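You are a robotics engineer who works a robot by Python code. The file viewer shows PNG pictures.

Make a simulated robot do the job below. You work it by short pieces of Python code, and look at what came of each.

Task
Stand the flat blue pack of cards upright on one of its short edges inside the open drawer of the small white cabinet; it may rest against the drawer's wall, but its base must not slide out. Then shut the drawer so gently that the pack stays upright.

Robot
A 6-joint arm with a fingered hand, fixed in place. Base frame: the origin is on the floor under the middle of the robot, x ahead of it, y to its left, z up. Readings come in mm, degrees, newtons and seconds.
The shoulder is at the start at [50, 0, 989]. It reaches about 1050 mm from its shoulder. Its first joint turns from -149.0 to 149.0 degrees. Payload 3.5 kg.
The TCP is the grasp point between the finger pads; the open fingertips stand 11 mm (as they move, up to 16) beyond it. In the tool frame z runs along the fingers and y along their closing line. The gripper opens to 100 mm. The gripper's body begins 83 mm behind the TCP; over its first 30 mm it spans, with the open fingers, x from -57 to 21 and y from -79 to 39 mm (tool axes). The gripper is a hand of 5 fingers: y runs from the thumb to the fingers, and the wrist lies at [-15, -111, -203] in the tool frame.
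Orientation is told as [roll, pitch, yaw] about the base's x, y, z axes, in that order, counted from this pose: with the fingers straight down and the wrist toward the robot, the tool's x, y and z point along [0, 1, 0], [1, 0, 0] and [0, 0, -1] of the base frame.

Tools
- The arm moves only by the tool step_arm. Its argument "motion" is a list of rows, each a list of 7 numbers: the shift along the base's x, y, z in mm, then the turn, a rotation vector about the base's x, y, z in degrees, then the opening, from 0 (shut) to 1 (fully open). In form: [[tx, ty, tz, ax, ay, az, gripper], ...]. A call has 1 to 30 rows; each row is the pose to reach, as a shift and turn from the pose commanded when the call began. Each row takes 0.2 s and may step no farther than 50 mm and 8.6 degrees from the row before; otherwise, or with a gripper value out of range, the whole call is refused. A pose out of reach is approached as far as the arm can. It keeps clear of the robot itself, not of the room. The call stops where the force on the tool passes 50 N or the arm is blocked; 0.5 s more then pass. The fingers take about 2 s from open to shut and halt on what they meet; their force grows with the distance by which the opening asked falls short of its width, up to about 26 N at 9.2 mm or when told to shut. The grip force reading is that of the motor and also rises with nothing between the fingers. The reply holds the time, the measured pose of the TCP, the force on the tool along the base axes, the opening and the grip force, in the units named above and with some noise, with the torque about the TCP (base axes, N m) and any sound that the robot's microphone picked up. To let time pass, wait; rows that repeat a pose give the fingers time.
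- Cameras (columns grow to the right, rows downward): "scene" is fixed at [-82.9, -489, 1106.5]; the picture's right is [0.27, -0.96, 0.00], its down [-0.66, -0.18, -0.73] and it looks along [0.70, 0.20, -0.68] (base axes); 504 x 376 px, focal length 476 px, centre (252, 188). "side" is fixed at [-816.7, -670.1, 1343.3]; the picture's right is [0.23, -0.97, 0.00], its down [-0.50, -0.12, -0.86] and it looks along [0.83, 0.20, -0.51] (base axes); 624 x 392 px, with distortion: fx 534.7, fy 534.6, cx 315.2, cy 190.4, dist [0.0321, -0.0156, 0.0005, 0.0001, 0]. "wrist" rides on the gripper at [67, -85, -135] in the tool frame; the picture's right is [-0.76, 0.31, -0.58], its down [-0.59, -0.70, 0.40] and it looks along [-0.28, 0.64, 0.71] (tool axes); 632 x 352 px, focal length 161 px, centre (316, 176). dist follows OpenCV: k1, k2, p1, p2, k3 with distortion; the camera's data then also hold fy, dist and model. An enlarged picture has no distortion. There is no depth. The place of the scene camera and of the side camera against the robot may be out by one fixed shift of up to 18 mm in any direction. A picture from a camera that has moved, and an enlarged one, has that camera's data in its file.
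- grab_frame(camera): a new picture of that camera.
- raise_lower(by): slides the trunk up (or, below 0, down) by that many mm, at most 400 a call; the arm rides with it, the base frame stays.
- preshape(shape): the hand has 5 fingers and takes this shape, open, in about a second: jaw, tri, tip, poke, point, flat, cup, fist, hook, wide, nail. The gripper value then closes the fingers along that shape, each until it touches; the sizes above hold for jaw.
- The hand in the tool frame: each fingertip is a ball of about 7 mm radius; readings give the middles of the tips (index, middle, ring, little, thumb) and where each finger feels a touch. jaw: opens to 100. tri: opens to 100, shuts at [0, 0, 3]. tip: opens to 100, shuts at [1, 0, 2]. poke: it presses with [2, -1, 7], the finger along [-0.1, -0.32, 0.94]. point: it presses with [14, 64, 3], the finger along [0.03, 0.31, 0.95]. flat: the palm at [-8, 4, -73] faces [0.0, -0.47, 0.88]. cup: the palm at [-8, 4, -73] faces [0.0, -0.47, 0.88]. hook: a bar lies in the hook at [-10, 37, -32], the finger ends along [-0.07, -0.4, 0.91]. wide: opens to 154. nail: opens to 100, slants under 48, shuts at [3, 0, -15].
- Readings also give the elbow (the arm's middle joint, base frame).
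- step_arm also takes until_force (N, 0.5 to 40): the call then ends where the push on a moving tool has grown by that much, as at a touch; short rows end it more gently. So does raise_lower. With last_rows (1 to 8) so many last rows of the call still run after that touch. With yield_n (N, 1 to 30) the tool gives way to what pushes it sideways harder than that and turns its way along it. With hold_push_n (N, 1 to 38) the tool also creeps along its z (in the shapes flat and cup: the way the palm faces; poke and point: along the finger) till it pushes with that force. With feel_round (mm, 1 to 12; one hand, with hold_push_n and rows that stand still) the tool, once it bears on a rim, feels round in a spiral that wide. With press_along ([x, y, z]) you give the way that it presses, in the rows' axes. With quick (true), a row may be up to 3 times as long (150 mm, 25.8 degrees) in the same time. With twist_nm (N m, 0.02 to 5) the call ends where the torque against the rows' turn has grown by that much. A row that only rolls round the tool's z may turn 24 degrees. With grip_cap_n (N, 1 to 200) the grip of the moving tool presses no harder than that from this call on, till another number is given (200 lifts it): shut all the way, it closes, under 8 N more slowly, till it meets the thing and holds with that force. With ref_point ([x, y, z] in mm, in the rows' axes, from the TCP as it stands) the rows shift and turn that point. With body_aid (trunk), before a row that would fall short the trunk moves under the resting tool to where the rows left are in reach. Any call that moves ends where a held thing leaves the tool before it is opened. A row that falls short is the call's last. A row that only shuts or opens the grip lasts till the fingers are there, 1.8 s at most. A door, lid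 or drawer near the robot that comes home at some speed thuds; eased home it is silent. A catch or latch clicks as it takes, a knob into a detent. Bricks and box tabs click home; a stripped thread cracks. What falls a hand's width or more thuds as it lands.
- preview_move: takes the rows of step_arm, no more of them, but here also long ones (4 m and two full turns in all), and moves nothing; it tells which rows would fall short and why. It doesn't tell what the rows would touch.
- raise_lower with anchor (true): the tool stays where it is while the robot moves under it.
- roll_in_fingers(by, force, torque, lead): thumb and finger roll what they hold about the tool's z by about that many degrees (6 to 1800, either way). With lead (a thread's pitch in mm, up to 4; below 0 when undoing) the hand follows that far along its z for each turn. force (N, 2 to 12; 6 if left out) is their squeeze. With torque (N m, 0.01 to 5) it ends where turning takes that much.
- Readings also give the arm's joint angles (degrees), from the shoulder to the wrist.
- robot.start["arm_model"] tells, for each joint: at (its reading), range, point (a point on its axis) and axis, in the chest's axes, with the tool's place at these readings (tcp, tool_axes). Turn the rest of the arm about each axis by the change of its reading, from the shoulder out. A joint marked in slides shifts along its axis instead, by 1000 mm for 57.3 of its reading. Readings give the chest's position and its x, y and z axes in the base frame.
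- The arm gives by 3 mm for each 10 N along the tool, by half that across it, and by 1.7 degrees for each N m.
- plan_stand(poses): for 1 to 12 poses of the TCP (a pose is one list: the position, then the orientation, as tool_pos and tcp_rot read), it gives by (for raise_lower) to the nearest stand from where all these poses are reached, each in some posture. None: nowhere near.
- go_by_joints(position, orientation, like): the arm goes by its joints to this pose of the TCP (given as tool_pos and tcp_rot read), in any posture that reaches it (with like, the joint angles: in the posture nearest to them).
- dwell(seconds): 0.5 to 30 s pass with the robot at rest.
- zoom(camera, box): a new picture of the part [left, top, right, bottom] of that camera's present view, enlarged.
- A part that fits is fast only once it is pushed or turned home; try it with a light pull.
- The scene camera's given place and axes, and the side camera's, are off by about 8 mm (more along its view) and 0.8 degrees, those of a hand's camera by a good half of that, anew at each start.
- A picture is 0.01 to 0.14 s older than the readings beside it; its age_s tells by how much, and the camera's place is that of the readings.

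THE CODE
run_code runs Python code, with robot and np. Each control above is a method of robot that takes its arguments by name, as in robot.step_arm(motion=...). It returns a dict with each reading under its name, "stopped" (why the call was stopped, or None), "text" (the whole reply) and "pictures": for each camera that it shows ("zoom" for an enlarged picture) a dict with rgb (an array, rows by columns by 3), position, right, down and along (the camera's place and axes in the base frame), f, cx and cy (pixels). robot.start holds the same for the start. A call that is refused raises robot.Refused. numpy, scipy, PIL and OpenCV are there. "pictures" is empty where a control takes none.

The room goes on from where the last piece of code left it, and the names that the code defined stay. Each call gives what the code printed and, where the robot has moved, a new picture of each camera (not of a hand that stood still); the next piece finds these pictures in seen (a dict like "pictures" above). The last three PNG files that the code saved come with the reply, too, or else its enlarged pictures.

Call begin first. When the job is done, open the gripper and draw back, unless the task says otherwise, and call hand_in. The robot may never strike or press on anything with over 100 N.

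Request:
begin()

```text
The code runs in /workdir/runs/start0.
time_s: 0.0
tool_pos: [609.3, -109.8, 657.9]
tcp_rot: [0.1, 0.3, 0.1]
ft_force: [-0.2, 0.1, 0.8]
wrist_torque: [0.0, -0.02, 0.03]
finger_gap: 99.9
gripper_force: 0.2
shape: jaw
fingertips: [[6.1, 54.5, -0.4], [-11.5, 57.1, 4.5], [-27.6, 56.9, 0.1], [-42.8, 53.6, -20.5], [0.1, -58.5, 2.6]]
joint angles: [15.6, 74.7, 0.0, 0.2, 14.7, -39.8, -24.0]
elbow: [406.8, -99.8, 887.9]
trunk travel left (down, up): [-484.0, 226.0]
chest position: [1.4, -0.3, 988.0]
chest axes: [[1.0, 0.0002, -0.0005], [-0.0002, 1.0, -0.0004], [0.0005, 0.0004, 1.0]]
at 0 s; pictures: scene, wrist, side
```

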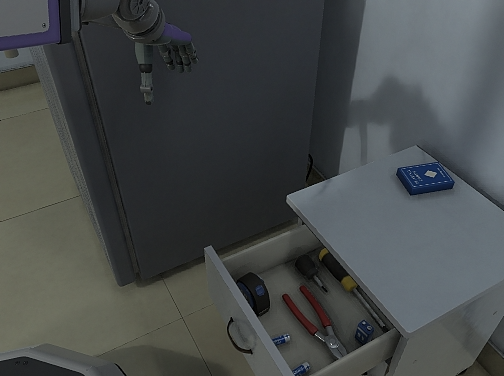

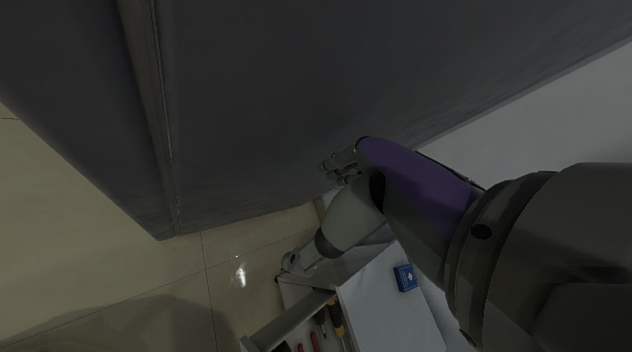

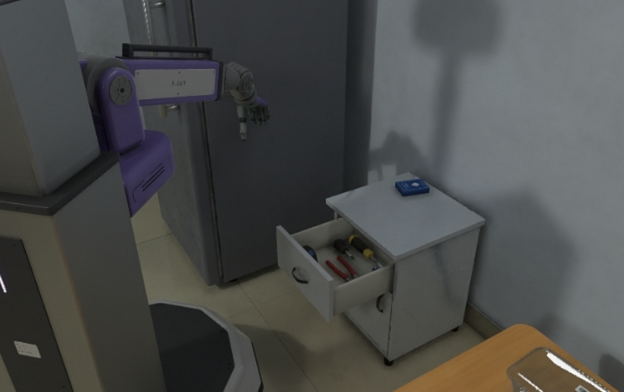

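```python
import json
for k,v in robot.start.items():
    if k=='pictures':
        for c,p in v.items():
            print(c,{a:(b if a!='rgb' else b.shape) for a,b in p.items()})
    else: print(k,v)
from PIL import Image
def save(p,name,scale=1):
    im=Image.fromarray(p['rgb'] if isinstance(p,dict) else p)
    if scale!=1: im=im.resize((int(im.width*scale),int(im.height*scale)),Image.BICUBIC)
    im.save(name)
z1=robot.zoom(camera='scene',box=[190,200,420,376]); save(z1['pictures']['zoom'],'a.png')
z2=robot.zoom(camera='scene',box=[380,140,480,215]); save(z2['pictures']['zoom'],'b.png')
z3=robot.zoom(camera='side',box=[260,160,500,370]); save(z3['pictures']['zoom'],'c.png')
for z in (z1,z2,z3): print({a:(b if a!='rgb' else b.shape) for a,b in z['pictures']['zoom'].items()})
```

```text
stopped None
text time_s: 0.0
tool_pos: [609.3, -109.8, 657.9]
tcp_rot: [0.1, 0.3, 0.1]
ft_force: [-0.2, 0.1, 0.8]
wrist_torque: [0.0, -0.02, 0.03]
finger_gap: 99.9
gripper_force: 0.2
shape: jaw
fingertips: [[6.1, 54.5, -0.4], [-11.5, 57.1, 4.5], [-27.6, 56.9, 0.1], [-42.8, 53.6, -20.5], [0.1, -58.5, 2.6]]
joint angles: [15.6, 74.7, 0.0, 0.2, 14.7, -39.8, -24.0]
elbow: [406.8, -99.8, 887.9]
trunk travel left (down, up): [-484.0, 226.0]
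chest position: [1.4, -0.3, 988.0]
chest axes: [[1.0, 0.0002, -0.0005], [-0.0002, 1.0, -0.0004], [0.0005, 0.0004, 1.0]]
time_s 0.0
tool_pos [609.3, -109.8, 657.9]
tcp_rot [0.1, 0.3, 0.1]
ft_force [-0.2, 0.1, 0.8]
wrist_torque [0.0, -0.02, 0.03]
finger_gap 99.9
gripper_force 0.2
shape jaw
fingertips [[6.1, 54.5, -0.4], [-11.5, 57.1, 4.5], [-27.6, 56.9, 0.1], [-42.8, 53.6, -20.5], [0.1, -58.5, 2.6]]
joint angles [15.6, 74.7, 0.0, 0.2, 14.7, -39.8, -24.0]
elbow [406.8, -99.8, 887.9]
trunk travel left (down, up) [-484.0, 226.0]
chest position [1.4, -0.3, 988.0]
chest axes [[1.0, 0.0002, -0.0005], [-0.0002, 1.0, -0.0004], [0.0005, 0.0004, 1.0]]
scene {'position': array([ -82.9, -489. , 1106.5]), 'right': array([ 0.2666, -0.9638,  0.    ]), 'down': array([-0.6573, -0.1818, -0.7314]), 'along': array([ 0.7049,  0.195 , -0.6819]), 'f': 475.8, 'cx': 252.0, 'cy': 188.0, 'age_s': 0.109, 'rgb': (376, 504, 3)}
wrist {'position': array([525.9, -43.6, 793.1]), 'right': array([ 0.3097, -0.7574,  0.5749]), 'down': array([-0.7044, -0.5888, -0.3964]), 'along': array([ 0.6387, -0.2822, -0.7158]), 'f': 161.2, 'cx': 316.0, 'cy': 176.0, 'age_s': 0.132, 'rgb': (352, 632, 3)}
side {'position': array([-816.7, -670.1, 1343.3]), 'right': array([ 0.2318, -0.9728,  0.    ]), 'down': array([-0.4992, -0.119 , -0.8583]), 'along': array([ 0.8349,  0.1989, -0.5132]), 'f': 534.7, 'cx': 315.2, 'cy': 190.4, 'fy': 534.6, 'dist': array([ 0.0321, -0.0156,  0.0005,  0.0001,  0.    ]), 'model': 'radial', 'age_s': 0.113, 'rgb': (392, 624, 3)}
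arm_model {'at': [15.59, 74.72, 0.0, 0.23, 14.66, -39.82, -23.96], 'range': [[-147.0, 147.0], [38.0, 138.0], [0.0, 0.0], [0.0, 19.0], [-164.0, 164.0], [-115.0, 115.0], [-172.0, 172.0]], 'point': [[49.5, -0.3, -129.7], [49.5, -0.4, 0.3], [384.0, -93.6, -94.4], [406.3, -99.9, -100.7], [406.3, -99.9, -100.7], [499.3, -125.8, -127.0], [538.3, -125.7, -179.0]], 'axis': [[0.0005, 0.0004, -1.0], [-0.2687, -0.9632, -0.0005], [0.0, 0.0, 0.0], [0.9293, -0.2591, -0.2632], [0.9293, -0.2591, -0.2632], [-0.3241, -0.9138, -0.2447], [0.6004, 0.0012, -0.7997]], 'slides': [False, False, False, True, False, False, False], 'tcp': [610.1, -110.5, -330.2], 'tool_axes': [[-0.0008, 1.0, 0.001], [1.0, 0.0008, -0.0018], [-0.0018, 0.001, -1.0]]}
{'position': array([ -82.9, -489. , 1106.5]), 'right': array([ 0.2666, -0.9638,  0.    ]), 'down': array([-0.6573, -0.1818, -0.7314]), 'along': array([ 0.7049,  0.195 , -0.6819]), 'f': 1016.5, 'cx': 138.8, 'cy': -25.6, 'age_s': 0.109, 'rgb': (376, 504, 3)}
{'position': array([ -82.9, -489. , 1106.5]), 'right': array([ 0.2666, -0.9638,  0.    ]), 'down': array([-0.6573, -0.1818, -0.7314]), 'along': array([ 0.7049,  0.195 , -0.6819]), 'f': 2385.5, 'cx': -640.4, 'cy': 240.6, 'age_s': 0.109, 'rgb': (376, 504, 3)}
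{'position': array([-816.7, -670.1, 1343.3]), 'right': array([ 0.2318, -0.9728,  0.    ]), 'down': array([-0.4992, -0.119 , -0.8583]), 'along': array([ 0.8349,  0.1989, -0.5132]), 'f': 992.4, 'cx': 192.2, 'cy': 56.2, 'age_s': 0.113, 'rgb': (388, 624, 3)}
at 0 s; pictures: a.png, b.png, c.png
```

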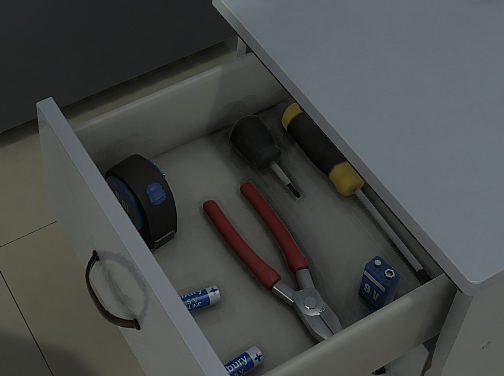

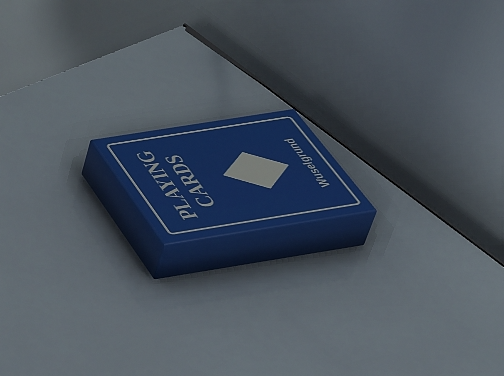

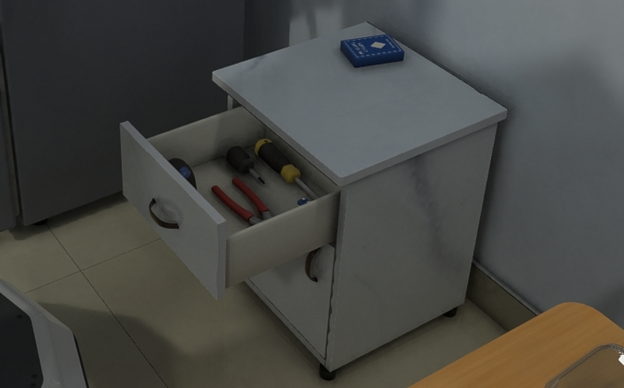

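```python
import cv2
def ray(p,u,v):
    if 'dist' in p and p.get('dist') is not None:
        K=np.array([[p['f'],0,p['cx']],[0,p.get('fy',p['f']),p['cy']],[0,0,1]])
        x,y=cv2.undistortPoints(np.array([[[u,v]]],float),K,np.array(p['dist'])).ravel()
    else: x,y=(u-p['cx'])/p['f'],(v-p['cy'])/p['f']
    d=x*np.array(p['right'])+y*np.array(p['down'])+np.array(p['along'])
    return np.array(p['position'],float),d/np.linalg.norm(d)
def tri(*obs):
    A=np.zeros((3,3));b=np.zeros(3);rs=[ray(*o) for o in obs]
    for o,d in rs:
        M=np.eye(3)-np.outer(d,d);A+=M;b+=M@o
    X=np.linalg.solve(A,b)
    return X.round(1),[round(float(np.linalg.norm(np.cross(X-o,d))),1) for o,d in rs]
def onz(p,u,v,z):
    o,d=ray(p,u,v);return (o+d*(z-o[2])/d[2]).round(1)
def proj(p,X):
    r=np.array(X,float)-p['position'];x,y,z=r@p['right'],r@p['down'],r@p['along']
    return np.array([p['cx']+p['f']*x/z,p['cy']+p['f']*y/z])
def zm(cam,box): return robot.zoom(camera=cam,box=box)['pictures']['zoom']
def bright(p,g=0.65):
    return (255*(p['rgb']/255.)**g).astype(np.uint8)
Z1,Z2,Z3=[z['pictures']['zoom'] for z in (z1,z2,z3)]
Z4=zm('side',[380,160,450,204]); Z5=zm('side',[265,205,405,325]); Z6=zm('scene',[270,130,504,350])
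save(bright(Z4),'a.png',1.5);save(bright(Z5),'b.png',1.5);save(bright(Z6),'c.png',1.5)
print(Z4['rgb'].shape,Z5['rgb'].shape,Z6['rgb'].shape)
S0=robot.start['pictures']
print('top front-left',tri((S0['scene'],287,196),(Z3,213,72)))
print('top front-right',tri((Z1,470,283),(Z3,342,179)))
print('top back-left',tri((Z2,185,25),(Z3,366,22)))
print('drawer front TL',tri((Z1,38,103),(Z3,121,124)))
```

```text
(388, 624, 3) (388, 624, 3) (376, 504, 3)
top front-left (array([ 585.2, -374.1,  455.8]), [1.6, 1.6])
top front-right (array([ 346.8, -615.8,  451.1]), [0.6, 0.6])
top back-left (array([ 797.4, -612.9,  471.1]), [2.7, 2.7])
drawer front TL (array([ 439. , -253.6,  427.6]), [0.8, 0.8])
at 0 s; pictures: a.png, b.png, c.png
```

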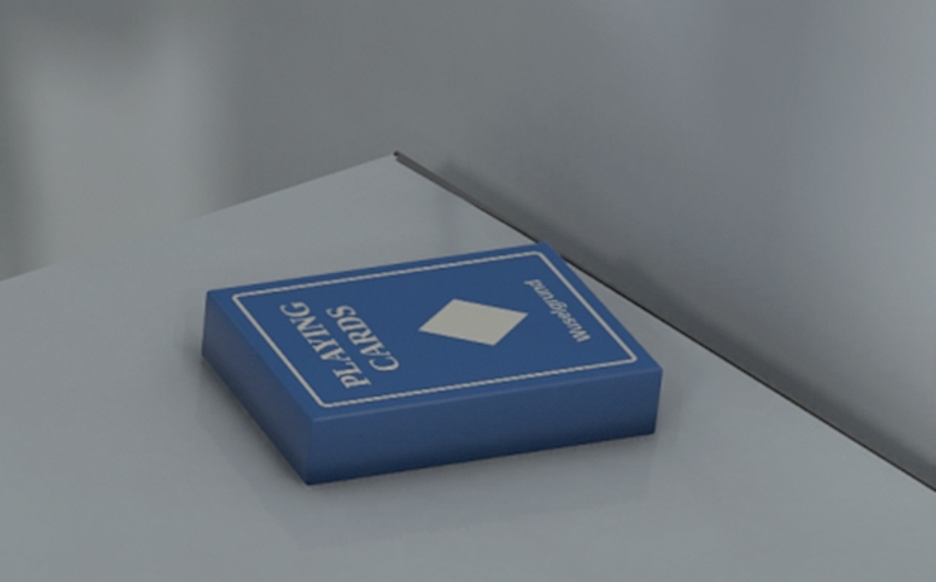

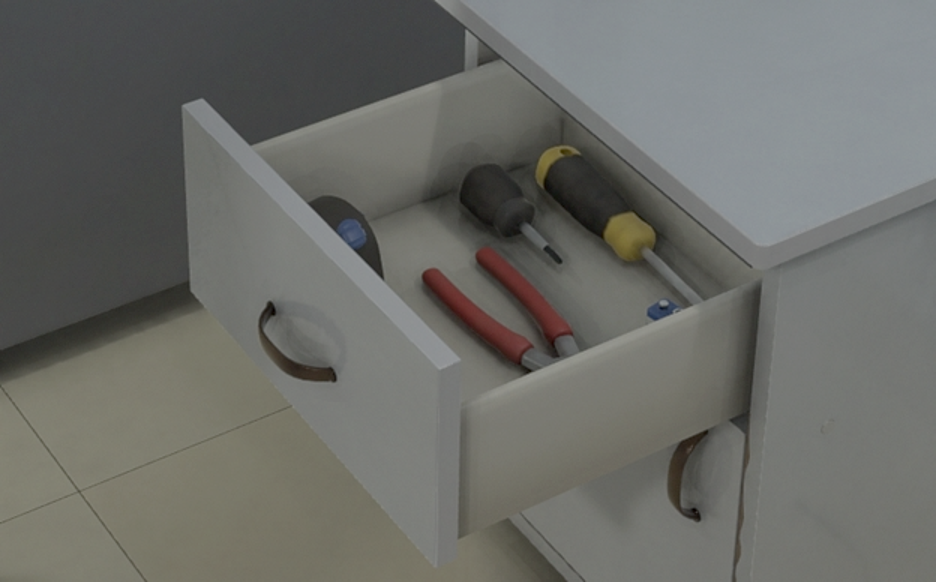

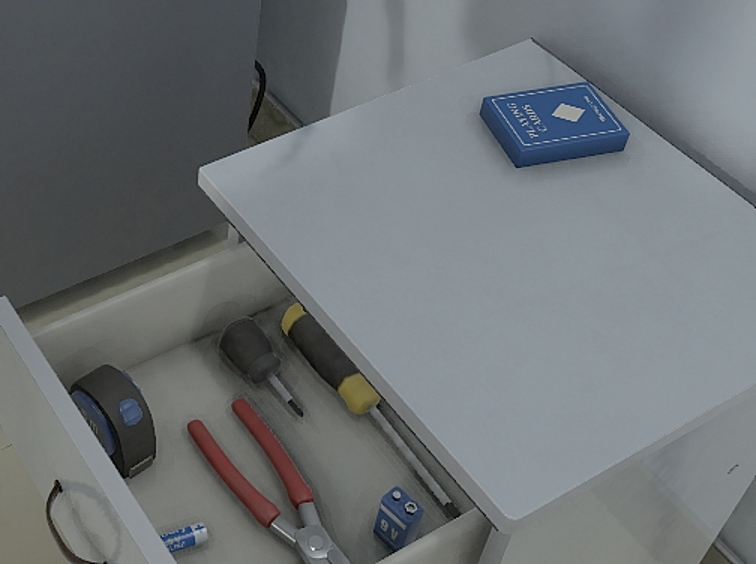

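```python
sc=dict(A=(90,140),B=(296,108),C=(376,208),D=(164,244),A2=(81,173),D2=(154,279),C2=(365,245))
sd=dict(A=(207,291),B=(546,242),C=(662,367),D=(313,420),A2=(202,355),D2=(308,484),C2=(655,432))
P={}
for k in sc:
    P[k]=tri((Z2,*sc[k]),(Z4,sd[k][0]/1.5,sd[k][1]/1.5));print(k,P[k])
for z in (455,465,475,485):
    q={k:onz(Z2,*sc[k],z) for k in 'ABCD'}
    q2={k:onz(Z4,sd[k][0]/1.5,sd[k][1]/1.5,z) for k in 'ABCD'}
    print(z,np.mean(list(q.values()),0),np.mean(list(q2.values()),0),[round(np.linalg.norm(q[a]-q[b]),1) for a,b in ('AB','BC','CD','DA')],np.degrees(np.arctan2(*(q['B']-q['A'])[1::-1])))
W=S0['wrist']
print(proj(W,np.mean([P[k][0] for k in 'ABCD'],0)))
ZW=zm('wrist',[230,220,470,352]);save(bright(ZW),'a.png',1.5)
print({a:(b if a!='rgb' else b.shape) for a,b in ZW.items()})
f=lambda u,v:(Z5,u/1.5,v/1.5)
g=lambda u,v:(Z1,u,v)
for n,a,b in [('front TL outer',(38,103),(184,105)),('front TL inner',(52,97),(203,99)),('handle L',(96,252),(271,304)),('handle R',(138,326),(334,378)),('plier tip1',(208,203),(428,271)),('plier tip2',(246,185),(483,251)),('stubby tip',(298,195),(560,261)),('9V',(378,262),(664,304))]:
    print(n,tri(g(*a),f(*b)))
```

```text
A (array([ 693.9, -576.1,  484.1]), [1.5, 1.5])
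B (array([ 731. , -654.7,  488. ]), [1.7, 1.7])
C (array([ 681.3, -685.2,  484.8]), [1.2, 1.2])
D (array([ 640.4, -606.7,  483. ]), [1.4, 1.4])
A2 (array([ 695.4, -576.3,  465.2]), [1.6, 1.6])
D2 (array([ 638.9, -607. ,  466.1]), [1.2, 1.2])
C2 (array([ 677.2, -685.4,  469. ]), [1.1, 1.1])
455 [ 725.6   -638.875  455.   ] [ 736.975 -628.35   455.   ] [np.float64(94.8), np.float64(65.0), np.float64(93.9), np.float64(65.7)] -61.785243123723134
465 [ 713.2   -636.575  465.   ] [ 719.525 -628.8    465.   ] [np.float64(93.3), np.float64(64.0), np.float64(92.4), np.float64(64.7)] -61.786604318025844
475 [ 700.8  -634.25  475.  ] [ 702.025 -629.3    475.   ] [np.float64(91.8), np.float64(62.9), np.float64(91.0), np.float64(63.6)] -61.78800929538384
485 [ 688.375 -631.95   485.   ] [ 684.525 -629.75   485.   ] [np.float64(90.4), np.float64(62.0), np.float64(89.7), np.float64(62.7)] -61.81941498110691
[420.6181619  292.91157701]
{'position': array([525.9, -43.6, 793.1]), 'right': array([ 0.3097, -0.7574,  0.5749]), 'down': array([-0.7044, -0.5888, -0.3964]), 'along': array([ 0.6387, -0.2822, -0.7158]), 'f': 424.4, 'cx': 226.5, 'cy': -111.5, 'age_s': 0.132, 'rgb': (352, 632, 3)}
front TL outer (array([ 437.1, -254.1,  429.9]), [1.1, 1.1])
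front TL inner (array([ 447.4, -263.1,  429. ]), [1.2, 1.2])
handle L (array([ 357.3, -329.2,  351.6]), [0.6, 0.6])
handle R (array([ 303.7, -381.1,  349.2]), [0.3, 0.3])
plier tip1 (array([ 453.6, -405.2,  316.5]), [1.2, 1.2])
plier tip2 (array([ 483. , -434.8,  315.5]), [1.4, 1.4])
stubby tip (array([ 486. , -483.7,  314.1]), [1.0, 1.0])
9V (array([ 408.6, -558.5,  354.6]), [1.0, 1.0])
at 0 s; pictures: a.png
```

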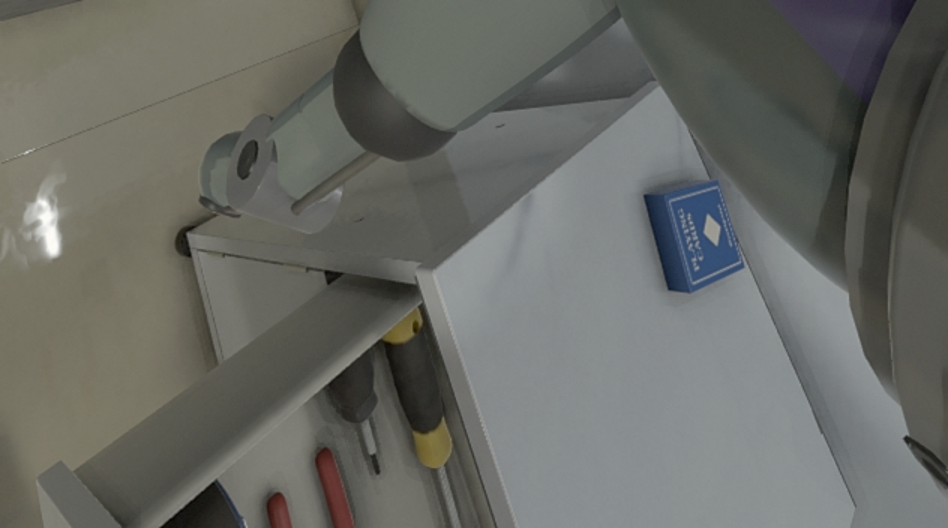

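```python
wr=dict(A=(662,194),D=(690,292),C=(743,268),B=(718,180),A2=(644,195),D2=(669,290))
for k in wr:
    print(k,tri((Z2,*sc[k]),(Z4,sd[k][0]/1.5,sd[k][1]/1.5),(ZW,wr[k][0]/1.5,wr[k][1]/1.5)),tri((Z2,*sc[k]),(ZW,wr[k][0]/1.5,wr[k][1]/1.5)))
h=lambda u,v:(ZW,u/1.5,v/1.5)
for n,a,b,c in [('front TL outer',(38,103),(184,105),(40,480)),('front TL inner',(52,97),(203,99),(62,461)),('plier tip1',(208,203),(428,271),(276,495)),('plier tip2',(246,185),(483,251),(324,450)),('stubby tip',(298,195),(560,261),(378,473))]:
    print(n,tri(g(*a),f(*b),h(*c)),tri(g(*a),h(*c)))
print('top FL',tri((Z6,200/1.5,168/1.5),(Z3,213,72),h(434,269)))
print('top BL',tri((Z2,185,25),(Z3,366,22),h(657,83)))
```

```text
A (array([ 737. , -576. ,  452.4]), [6.1, 6.4, 4.7]) (array([ 740.1, -582. ,  445.5]), [2.4, 2.4])
D (array([ 677.4, -607.7,  454.2]), [6.0, 6.3, 4.5]) (array([ 679.8, -613.7,  447.5]), [2.3, 2.3])
C (array([ 722.2, -689.3,  453.9]), [6.9, 7.0, 5.5]) (array([ 725.6, -697. ,  446.4]), [2.9, 2.9])
B (array([ 781.4, -658.3,  453.2]), [7.5, 7.1, 4.1]) (array([ 786.2, -666.7,  445.5]), [1.9, 1.9])
A2 (array([ 735.8, -576.1,  435.2]), [5.9, 6.0, 3.9]) (array([ 738.9, -581.9,  428.4]), [1.9, 1.9])
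D2 (array([ 676.8, -608. ,  436.2]), [6.1, 6.4, 4.2]) (array([ 679.2, -614. ,  429.1]), [1.8, 1.8])
front TL outer (array([ 472.5, -225.4,  385.1]), [13.7, 19.7, 29.4]) (array([ 469. , -220.3,  369.2]), [19.7, 19.7])
front TL inner (array([ 481.8, -234.3,  384.3]), [14.8, 20.7, 31.9]) (array([ 478.4, -229. ,  368.1]), [21.8, 21.8])
plier tip1 (array([ 474.9, -398.4,  290.3]), [5.7, 6.7, 6.7]) (array([ 474.3, -400.4,  281.5]), [3.8, 3.8])
plier tip2 (array([ 504.8, -428.9,  289.3]), [5.8, 6.6, 7.0]) (array([ 504.7, -431.4,  280.4]), [4.2, 4.2])
stubby tip (array([ 504.7, -479.6,  291.1]), [5.1, 6.2, 6.9]) (array([ 504.4, -482. ,  283.3]), [4.2, 4.2])
top FL (array([ 609.6, -367.5,  434.2]), [4.2, 4.8, 5.6])
top BL (array([ 857.6, -614.2,  428.5]), [9.0, 8.7, 9.1])
at 0 s; pictures: none, as the robot has not moved
```

```python
Sc=S0['scene'];Sd=S0['side']
for n,uv in [('fridge corner',(120,287)),('fr2',(140,280)),('fr3',(285,232)),('fr left',(85,205))]:
    print(n,onz(Sc,*uv,0),onz(Sc,*uv,30))
for n,uv in [('fr',(158,240)),('fr2',(182,236)),('fr3',(312,200))]:
    print(n,onz(W,*uv,0),onz(W,*uv,30))
for n,uv in [('fr',(210,286)),('fr2',(275,266)),('wall floor',(465,322)),('wall2',(495,338)),('foot',(389,364)),('foot2',(455,330))]:
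    print(n,onz(Sd,*uv,0))
print('table',onz(Sd,522,324,750),onz(Sd,395,390,750),onz(Sd,522,324,700))
for z in (430,):
    print([onz(Z3,*uv,z) for uv in [(213,72),(342,179),(507,111),(366,22)]])
    print([onz(Z6,uv[0]/1.5,uv[1]/1.5,z) for uv in [(200,168),(508,520),(531,38)]])
from scipy.spatial.transform import Rotation as Rot
R0=np.array([[0,1,0],[1,0,0],[0,0,-1]],float).T
def R_of(rpy): return Rot.from_euler('xyz',rpy,degrees=True).as_matrix()@R0
def rpy_of(R): return Rot.from_matrix(R@R0.T).as_euler('xyz',degrees=True)
print(R_of([0.1,0.3,0.1]))
Rw=R_of(robot.start['tcp_rot']);print(Rw.T@(W['position']-robot.start['tool_pos']),Rw.T@W['right'],Rw.T@W['down'],Rw.T@W['along'])
print(robot.preview_move(motion=[[-150,-200,0,0,0,-45,1]])['text'])
print(robot.plan_stand(poses=[[720,-640,450,0,0,-45],[500,-370,360,0,0,-45],[350,-350,330,0,0,-45]])['text'])
```

```text
fridge corner [572.7  74.2   0. ] [554.9  59.   30. ]
fr2 [609.3  30.7   0. ] [590.5  16.6  30. ]
fr3 [ 895.3 -324.6    0. ] [ 868.7 -329.1   30. ]
fr left [835.8 334.3   0. ] [810.9 311.9  30. ]
fr [556.5  81.4   0. ] [555.4  76.7  30. ]
fr2 [596.3  32.2   0. ] [593.6  29.4  30. ]
fr3 [1054.7 -396.5    0. ] [1034.7 -383.1   30. ]
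fr [595.3  73.1   0. ]
fr2 [ 764.8 -129.9    0. ]
wall floor [ 626.4 -858.7    0. ]
wall2 [ 574.5 -955.3    0. ]
foot [ 381.5 -624.7    0. ]
foot2 [ 579.9 -825.6    0. ]
table [-163.1 -837.1  750. ] [-329.  -662.8  750. ] [-108.  -851.2  700. ]
[array([ 625.2, -363.9,  430. ]), array([ 374.9, -615.1,  430. ]), array([ 618.4, -859.5,  430. ]), array([ 869.1, -608.5,  430. ])]
[array([ 613.7, -371. ,  430. ]), array([ 359.7, -619.8,  430. ]), array([ 858.5, -622.2,  430. ])]
[[-0.00173619  0.99998477 -0.00523899]
 [ 0.99999697  0.0017453   0.00173619]
 [ 0.0017453  -0.00523596 -0.99998477]]
[  66.58056258  -83.99109291 -134.64607309] [-0.75693203  0.30536323 -0.57782875] [-0.58826708 -0.70334137  0.39906204] [-0.28455734  0.64194565  0.711953  ]
would fall short: row 1 (row 1: joint 3 at its end (1 is at the shoulder); short by 247.0 mm and 45.0 degrees; the last pose is in reach with the trunk moved by 150.0 mm; with body_aid the robot looks for a place from which the rows are in reach)
fingertips at the last pose, as now bent (base frame): [[504.0, -345.0, 658.0], [493.0, -358.0, 654.0], [481.0, -370.0, 658.0], [468.0, -378.0, 679.0], [419.0, -269.0, 656.0]]
by: None
at 0 s; pictures: scene, wrist, side
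```

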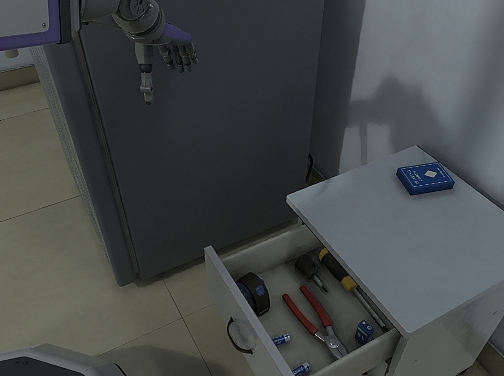

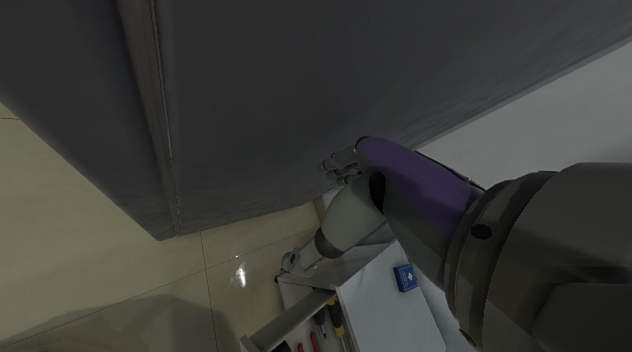

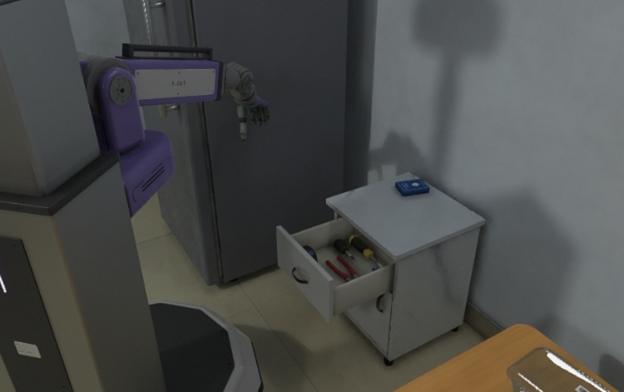

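```python
U=np.array([1,-1,0])/2**.5; V=np.array([1,1,0])/2**.5; UP=np.array([0,0,1.])
def uvz(X): X=np.array(X,float); return np.array([X@U,X@V,X[2]]).round(1)
def B(u,v,z): return u*U+v*V+z*UP
ST=dict(p=np.array(robot.start['tool_pos'],float),R=R_of(robot.start['tcp_rot']),g=1.0,last=robot.start)
def upd(r):
    ST['last']=r; ST['p']=np.array(r['tool_pos'],float); ST['R']=R_of(r['tcp_rot'])
def brief(r):
    print('t',r['time_s'],'pos',r['tool_pos'],'uvz',uvz(r['tool_pos']),'rot',r['tcp_rot'],'F',r['ft_force'],'gap',r['finger_gap'],'gf',r['gripper_force'],'stop',r['stopped'])
def wrist_of(p,R): return np.array(p)+R@np.array([-15,-111,-203.])
def reach(p,R,sz=None):
    if sz is None: sz=ST['last']['chest position'][2]
    w=wrist_of(p,R)-np.array([51,-0.5,sz]); d=np.linalg.norm(w)
    ax=R@np.array([0,.6,.8])
    return dict(d=round(d),pitch=round(np.degrees(np.arcsin(w[2]/d)),1),bend=round(np.degrees(np.arccos(ax@w/d)),1))
CMD=dict(p=ST['p'].copy(),R=ST['R'].copy())
def rows_to(p,R,g=None,step=30,dstep=5,minrows=1):
    g=ST['g'] if g is None else g
    dp=np.array(p,float)-CMD['p']; rv=Rot.from_matrix(R@CMD['R'].T).as_rotvec(degrees=True)
    n=int(max(minrows,np.ceil(np.linalg.norm(dp)/step),np.ceil(np.linalg.norm(rv)/dstep)))
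    return [list(dp*i/n)+list(rv*i/n)+[g] for i in range(1,n+1)]
def go(p,R=None,g=None,step=30,dstep=5,hold=0,quiet=False,**kw):
    R=CMD['R'] if R is None else R
    p=np.array(p,float)
    while True:
        rows=rows_to(p,R,g,step,dstep); part=rows[:30-hold]; fin=len(part)==len(rows)
        if fin: part=part+[part[-1]]*hold
        r=robot.step_arm(motion=[[float(x) for x in q] for q in part],**kw); upd(r)
        ST['g']=part[-1][6]
        CMD['p']=CMD['p']+np.array(part[-1][:3]); CMD['R']=Rot.from_rotvec(part[-1][3:6],degrees=True).as_matrix()@CMD['R']
        err=np.linalg.norm(CMD['p']-ST['p'])
        if r['stopped'] or err>6:
            print('!!',r['stopped'],round(err,1)); print(r['text']); CMD['p']=ST['p'].copy();CMD['R']=ST['R'].copy(); return r
        if fin: break
    if not quiet: brief(r)
    return r
def sync(r): upd(r); CMD['p']=ST['p'].copy();CMD['R']=ST['R'].copy(); brief(r)
Rt=R_of([0,0,-45]); pt=B(640,0,620)
print(reach(pt,Rt))
print(robot.preview_move(motion=[[float(x) for x in q] for q in rows_to(pt,Rt)])['text'])
```

```text
{'d': 522, 'pitch': np.float64(-18.4), 'bend': np.float64(35.0)}
would fall short: row 1, 2, 3, 4, 5, 6, 7, 8, 9 (row 1: joint 3 at its end (1 is at the shoulder); short by 20.0 mm and 2.0 degrees; another posture of the arm reaches the last pose; with body_aid the robot looks for a place from which the rows are in reach)
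fingertips at the last pose, as now bent (base frame): [[497.0, -488.0, 621.0], [486.0, -501.0, 617.0], [474.0, -513.0, 621.0], [461.0, -521.0, 642.0], [413.0, -412.0, 617.0]]
at 0 s; pictures: scene, wrist, side
```

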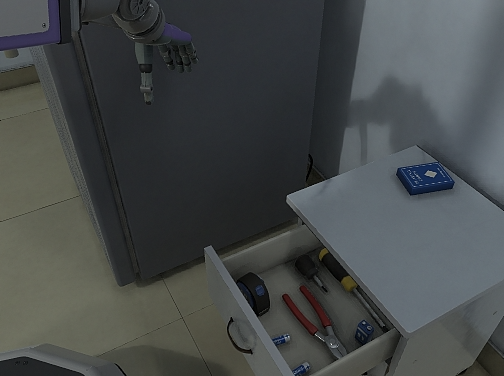

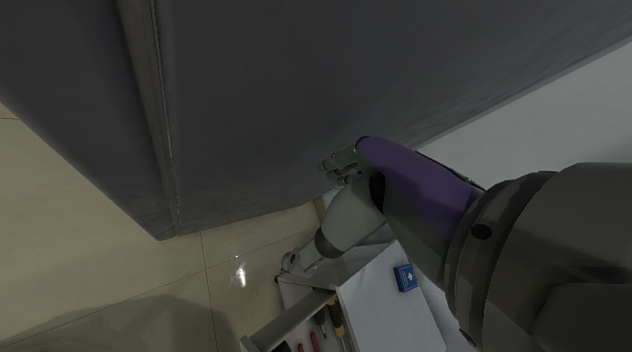

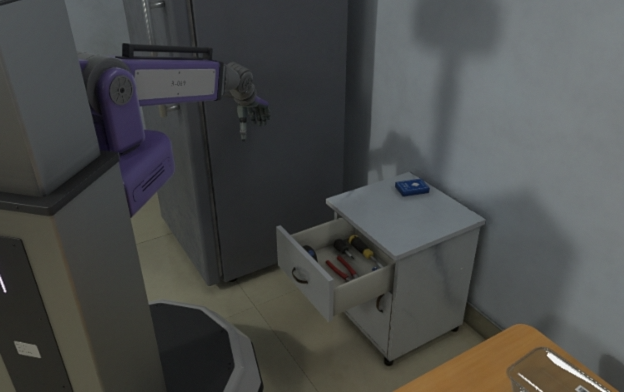

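```python
pw=[(np.array([600,-170,630.]),R_of([0,0,-8])),(np.array([560,-320,600.]),R_of([0,0,-28])),(B(620,40,580),R_of([0,0,-45]))]
for p,R in pw: print(uvz(p),reach(p,R))
for p,R in pw:
    r=go(p,R)
    if r['stopped']: break
print(r['text'])
VIEWS=[]
def view():
    r=robot.grab_frame(camera='wrist'); p=r['pictures']['wrist']; p=dict(p); p['tp']=ST['p'].copy(); p['tR']=ST['R'].copy(); VIEWS.append(p); return p
```

```text
[544.5 304.1 630. ] {'d': 493, 'pitch': np.float64(-18.3), 'bend': np.float64(36.3)}
[622.3 169.7 600. ] {'d': 526, 'pitch': np.float64(-20.6), 'bend': np.float64(32.9)}
[620.  40. 580.] {'d': 515, 'pitch': np.float64(-23.4), 'bend': np.float64(29.7)}
t 1.1 pos [601.7, -169.8, 629.8] uvz [545.5 305.4 629.8] rot [0.0, 0.1, -8.1] F [-0.1, 0.4, 0.4] gap 99.9 gf 0.1 stop None
t 3.0 pos [560.9, -321.4, 599.8] uvz [623.9 169.4 599.8] rot [0.1, -0.1, -28.0] F [0.8, -0.8, -0.2] gap 99.9 gf 0.1 stop None
t 4.7 pos [467.5, -409.7, 579.1] uvz [620.3  40.9 579.1] rot [0.0, -0.2, -45.0] F [0.3, 0.1, -0.5] gap 99.9 gf 0.0 stop None
time_s: 4.7
tool_pos: [467.5, -409.7, 579.1]
tcp_rot: [0.0, -0.2, -45.0]
ft_force: [0.3, 0.1, -0.5]
wrist_torque: [0.02, 0.03, 0.01]
finger_gap: 99.9
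gripper_force: 0.0
shape: jaw
fingertips: [[6.1, 54.5, -0.4], [-11.5, 57.1, 4.5], [-27.6, 56.9, 0.1], [-42.8, 53.6, -20.5], [0.1, -58.5, 2.6]]
joint angles: [46.1, 66.5, 0.0, 2.1, 1.4, -29.3, -2.1]
elbow: [314.7, -276.1, 823.7]
joints allow a turn about the tool's z of: [170.0, -170.0]
trunk travel left (down, up): [-484.0, 226.0]
chest position: [-0.0, -0.0, 988.2]
chest axes: [[1.0, 0.0, -0.0002], [0.0, 1.0, 0.0002], [0.0002, -0.0002, 1.0]]
at 5 s; pictures: scene, wrist, side
```

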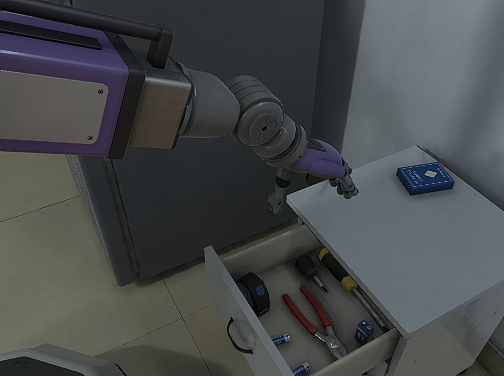

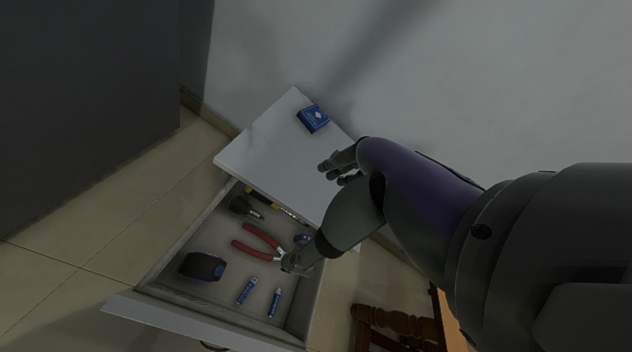

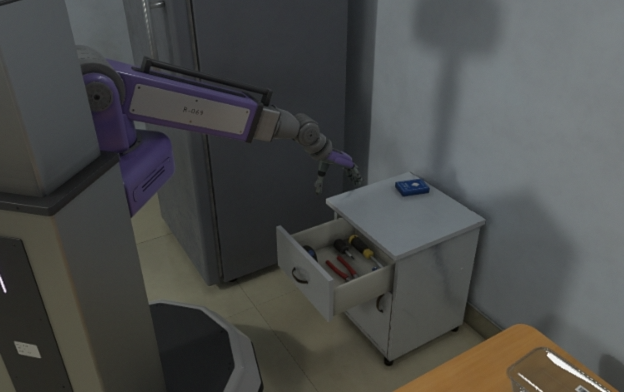

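```python
def wz(box):
    p=dict(zm('wrist',box)); p['tp']=ST['p'].copy(); p['tR']=ST['R'].copy(); return p
A1=wz([90,150,400,352]); A2=wz([250,80,370,147])
save(bright(A1),'a.png',2);save(bright(A2),'b.png',1.5)
SH=zm('scene',[240,130,380,235]); save(bright(SH),'c.png',1.5)
print(A1['rgb'].shape,A1['f'],A2['f'])
```

```text
(352, 632, 3) 280.9 846.8
at 5 s; pictures: a.png, b.png, c.png
```

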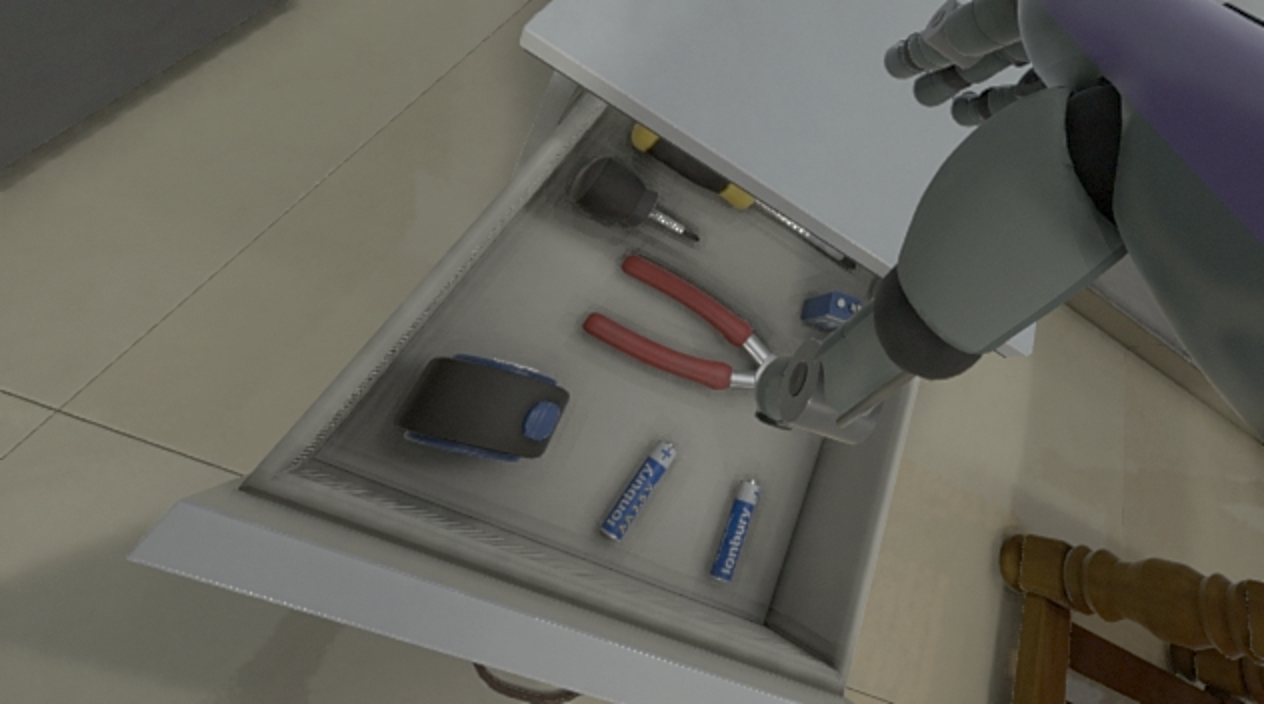

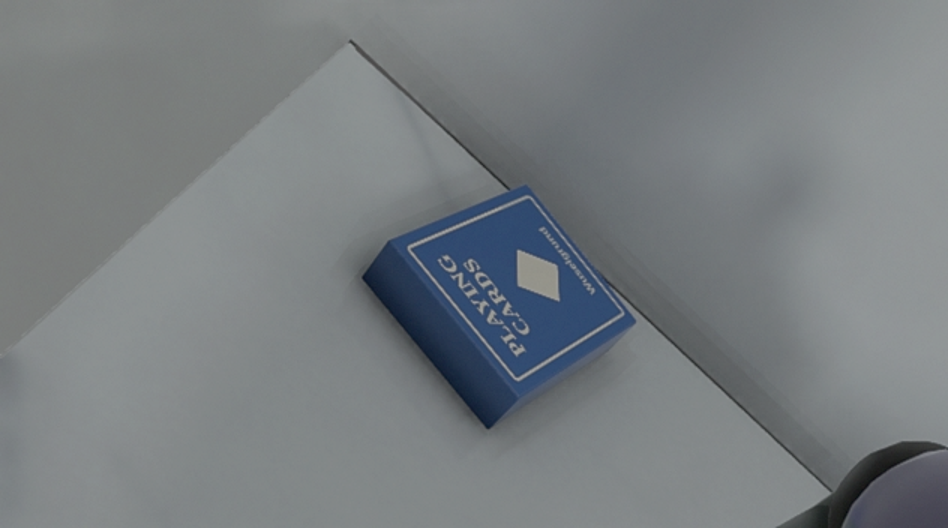

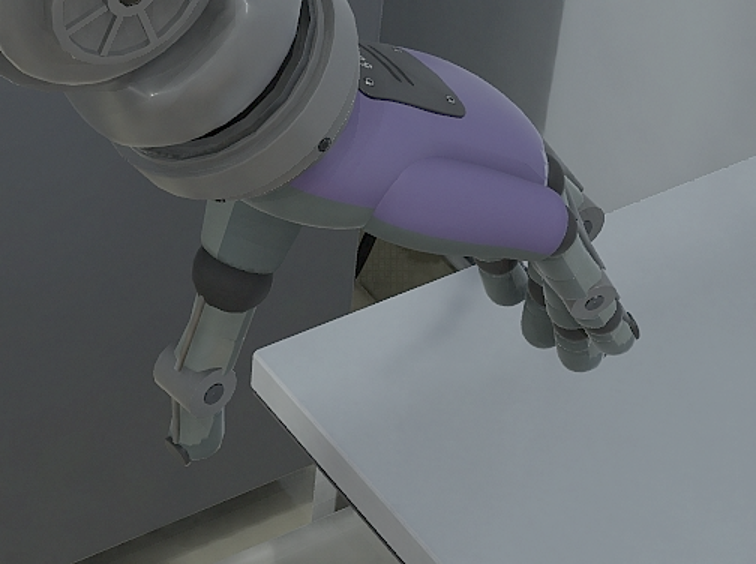

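```python
p,R=B(700,-90,530),R_of([0,0,-45]); print(reach(p,R))
r=go(p,R,hold=2)
def box_for(pts,m=12):
    w=robot.grab_frame(camera='wrist')['pictures']['wrist']
    uv=np.array([proj(w,x) for x in pts]); lo=uv.min(0)-m; hi=uv.max(0)+m
    return [int(max(0,lo[0])),int(max(0,lo[1])),int(min(632,hi[0])),int(min(352,hi[1]))]
B1=wz([60,110,380,352]); B2=wz(box_for([B(900,0,430),B(1040,180,430),B(1040,0,430),B(900,120,430)],6))
save(bright(B1),'a.png',2);save(bright(B2),'b.png',1.5)
```

```text
{'d': 625, 'pitch': np.float64(-24.1), 'bend': np.float64(31.0)}
t 6.9 pos [432.6, -559.2, 530.2] uvz [701.3 -89.5 530.2] rot [0.0, -0.1, -45.0] F [0.0, 0.1, -0.5] gap 99.9 gf 0.0 stop None
at 7 s; pictures: scene, wrist, side, a.png, b.png
```

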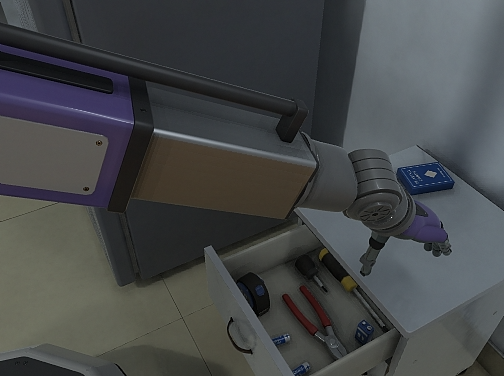

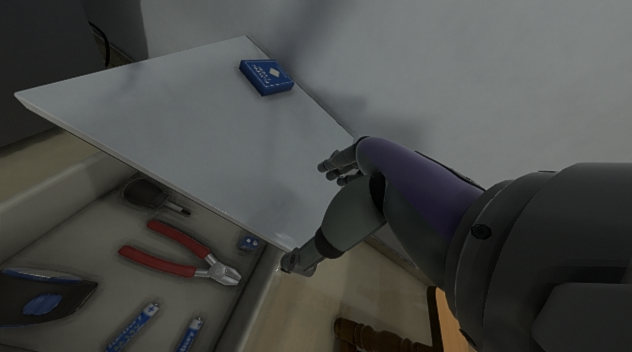

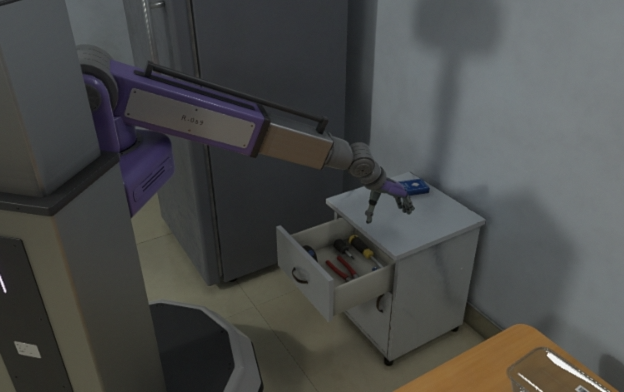

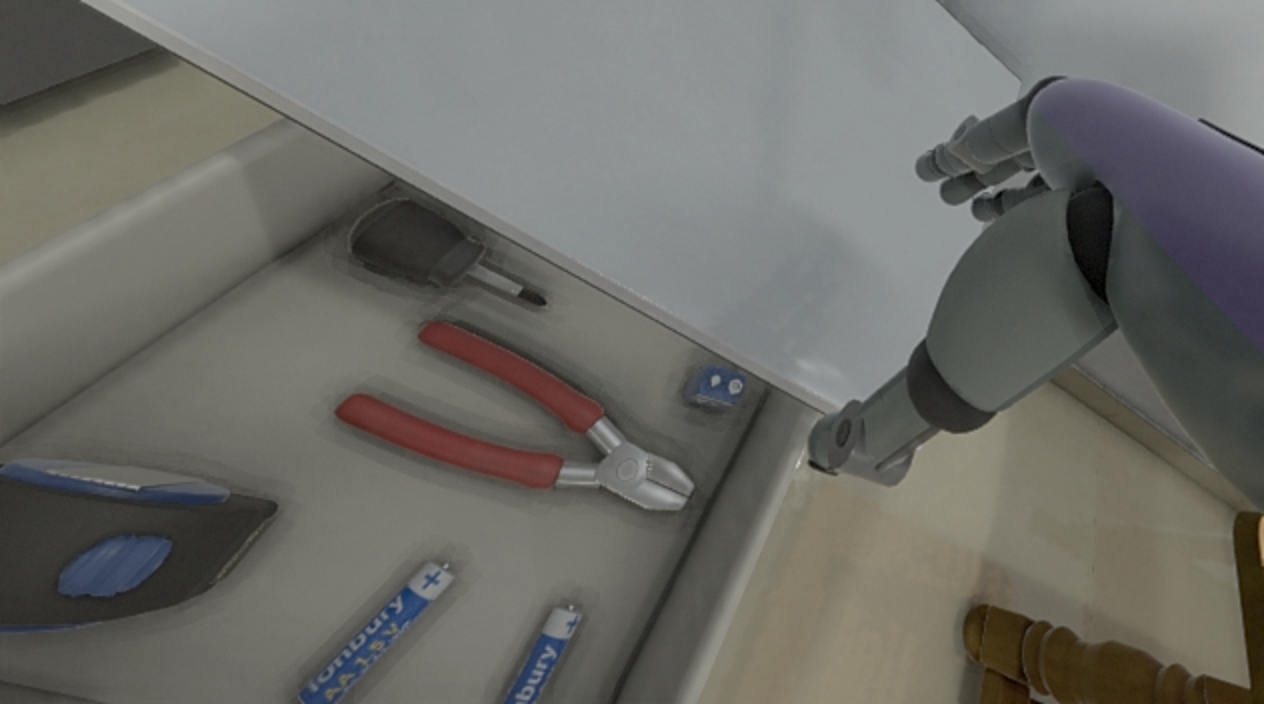

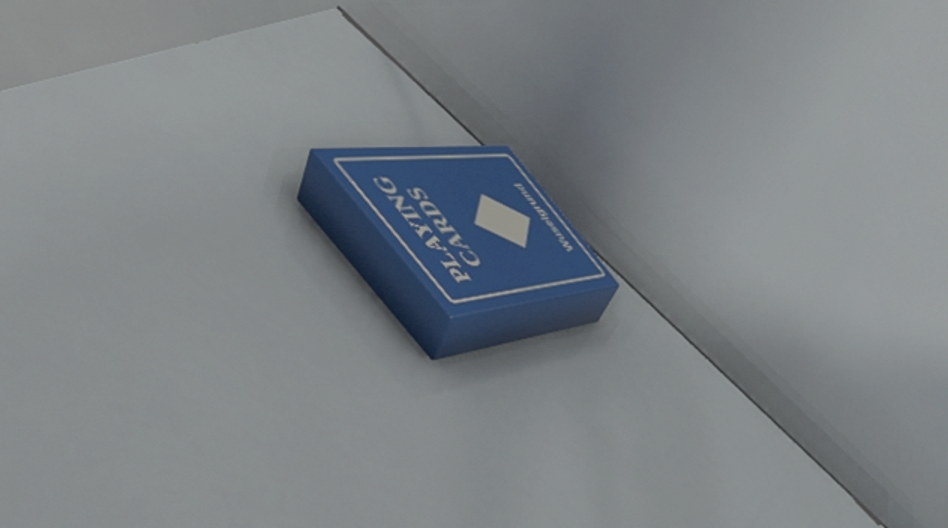

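```python
p,R=B(700,110,560),R_of([0,0,-70]); print(reach(p,R))
r=go(p,R,hold=2)
C1=wz(box_for([B(500,170,410),B(700,180,430),B(500,-170,410),B(700,-180,430),B(520,140,280)],10))
save(bright(C1),'a.png',2)
p,R=B(900,0,540),R_of([0,0,-25]); print(reach(p,R))
r=go(p,R,hold=2)
D2=wz(box_for([B(900,0,430),B(1040,180,430),B(1040,0,430),B(900,120,430)],6))
save(bright(D2),'b.png',1.5)
```

```text
{'d': 610, 'pitch': np.float64(-21.7), 'bend': np.float64(41.7)}
t 9.1 pos [574.2, -417.1, 561.0] uvz [701.  111.1 561. ] rot [-0.2, -0.3, -70.0] F [-0.9, 0.7, 0.4] gap 99.9 gf 0.2 stop None
{'d': 808, 'pitch': np.float64(-17.7), 'bend': np.float64(41.0)}
t 11.5 pos [637.8, -637.6, 540.0] uvz [9.018e+02 1.000e-01 5.400e+02] rot [0.1, 0.2, -25.0] F [-0.5, -0.5, 1.4] gap 99.9 gf 0.0 stop None
at 11 s; pictures: scene, wrist, side, a.png, b.png
```

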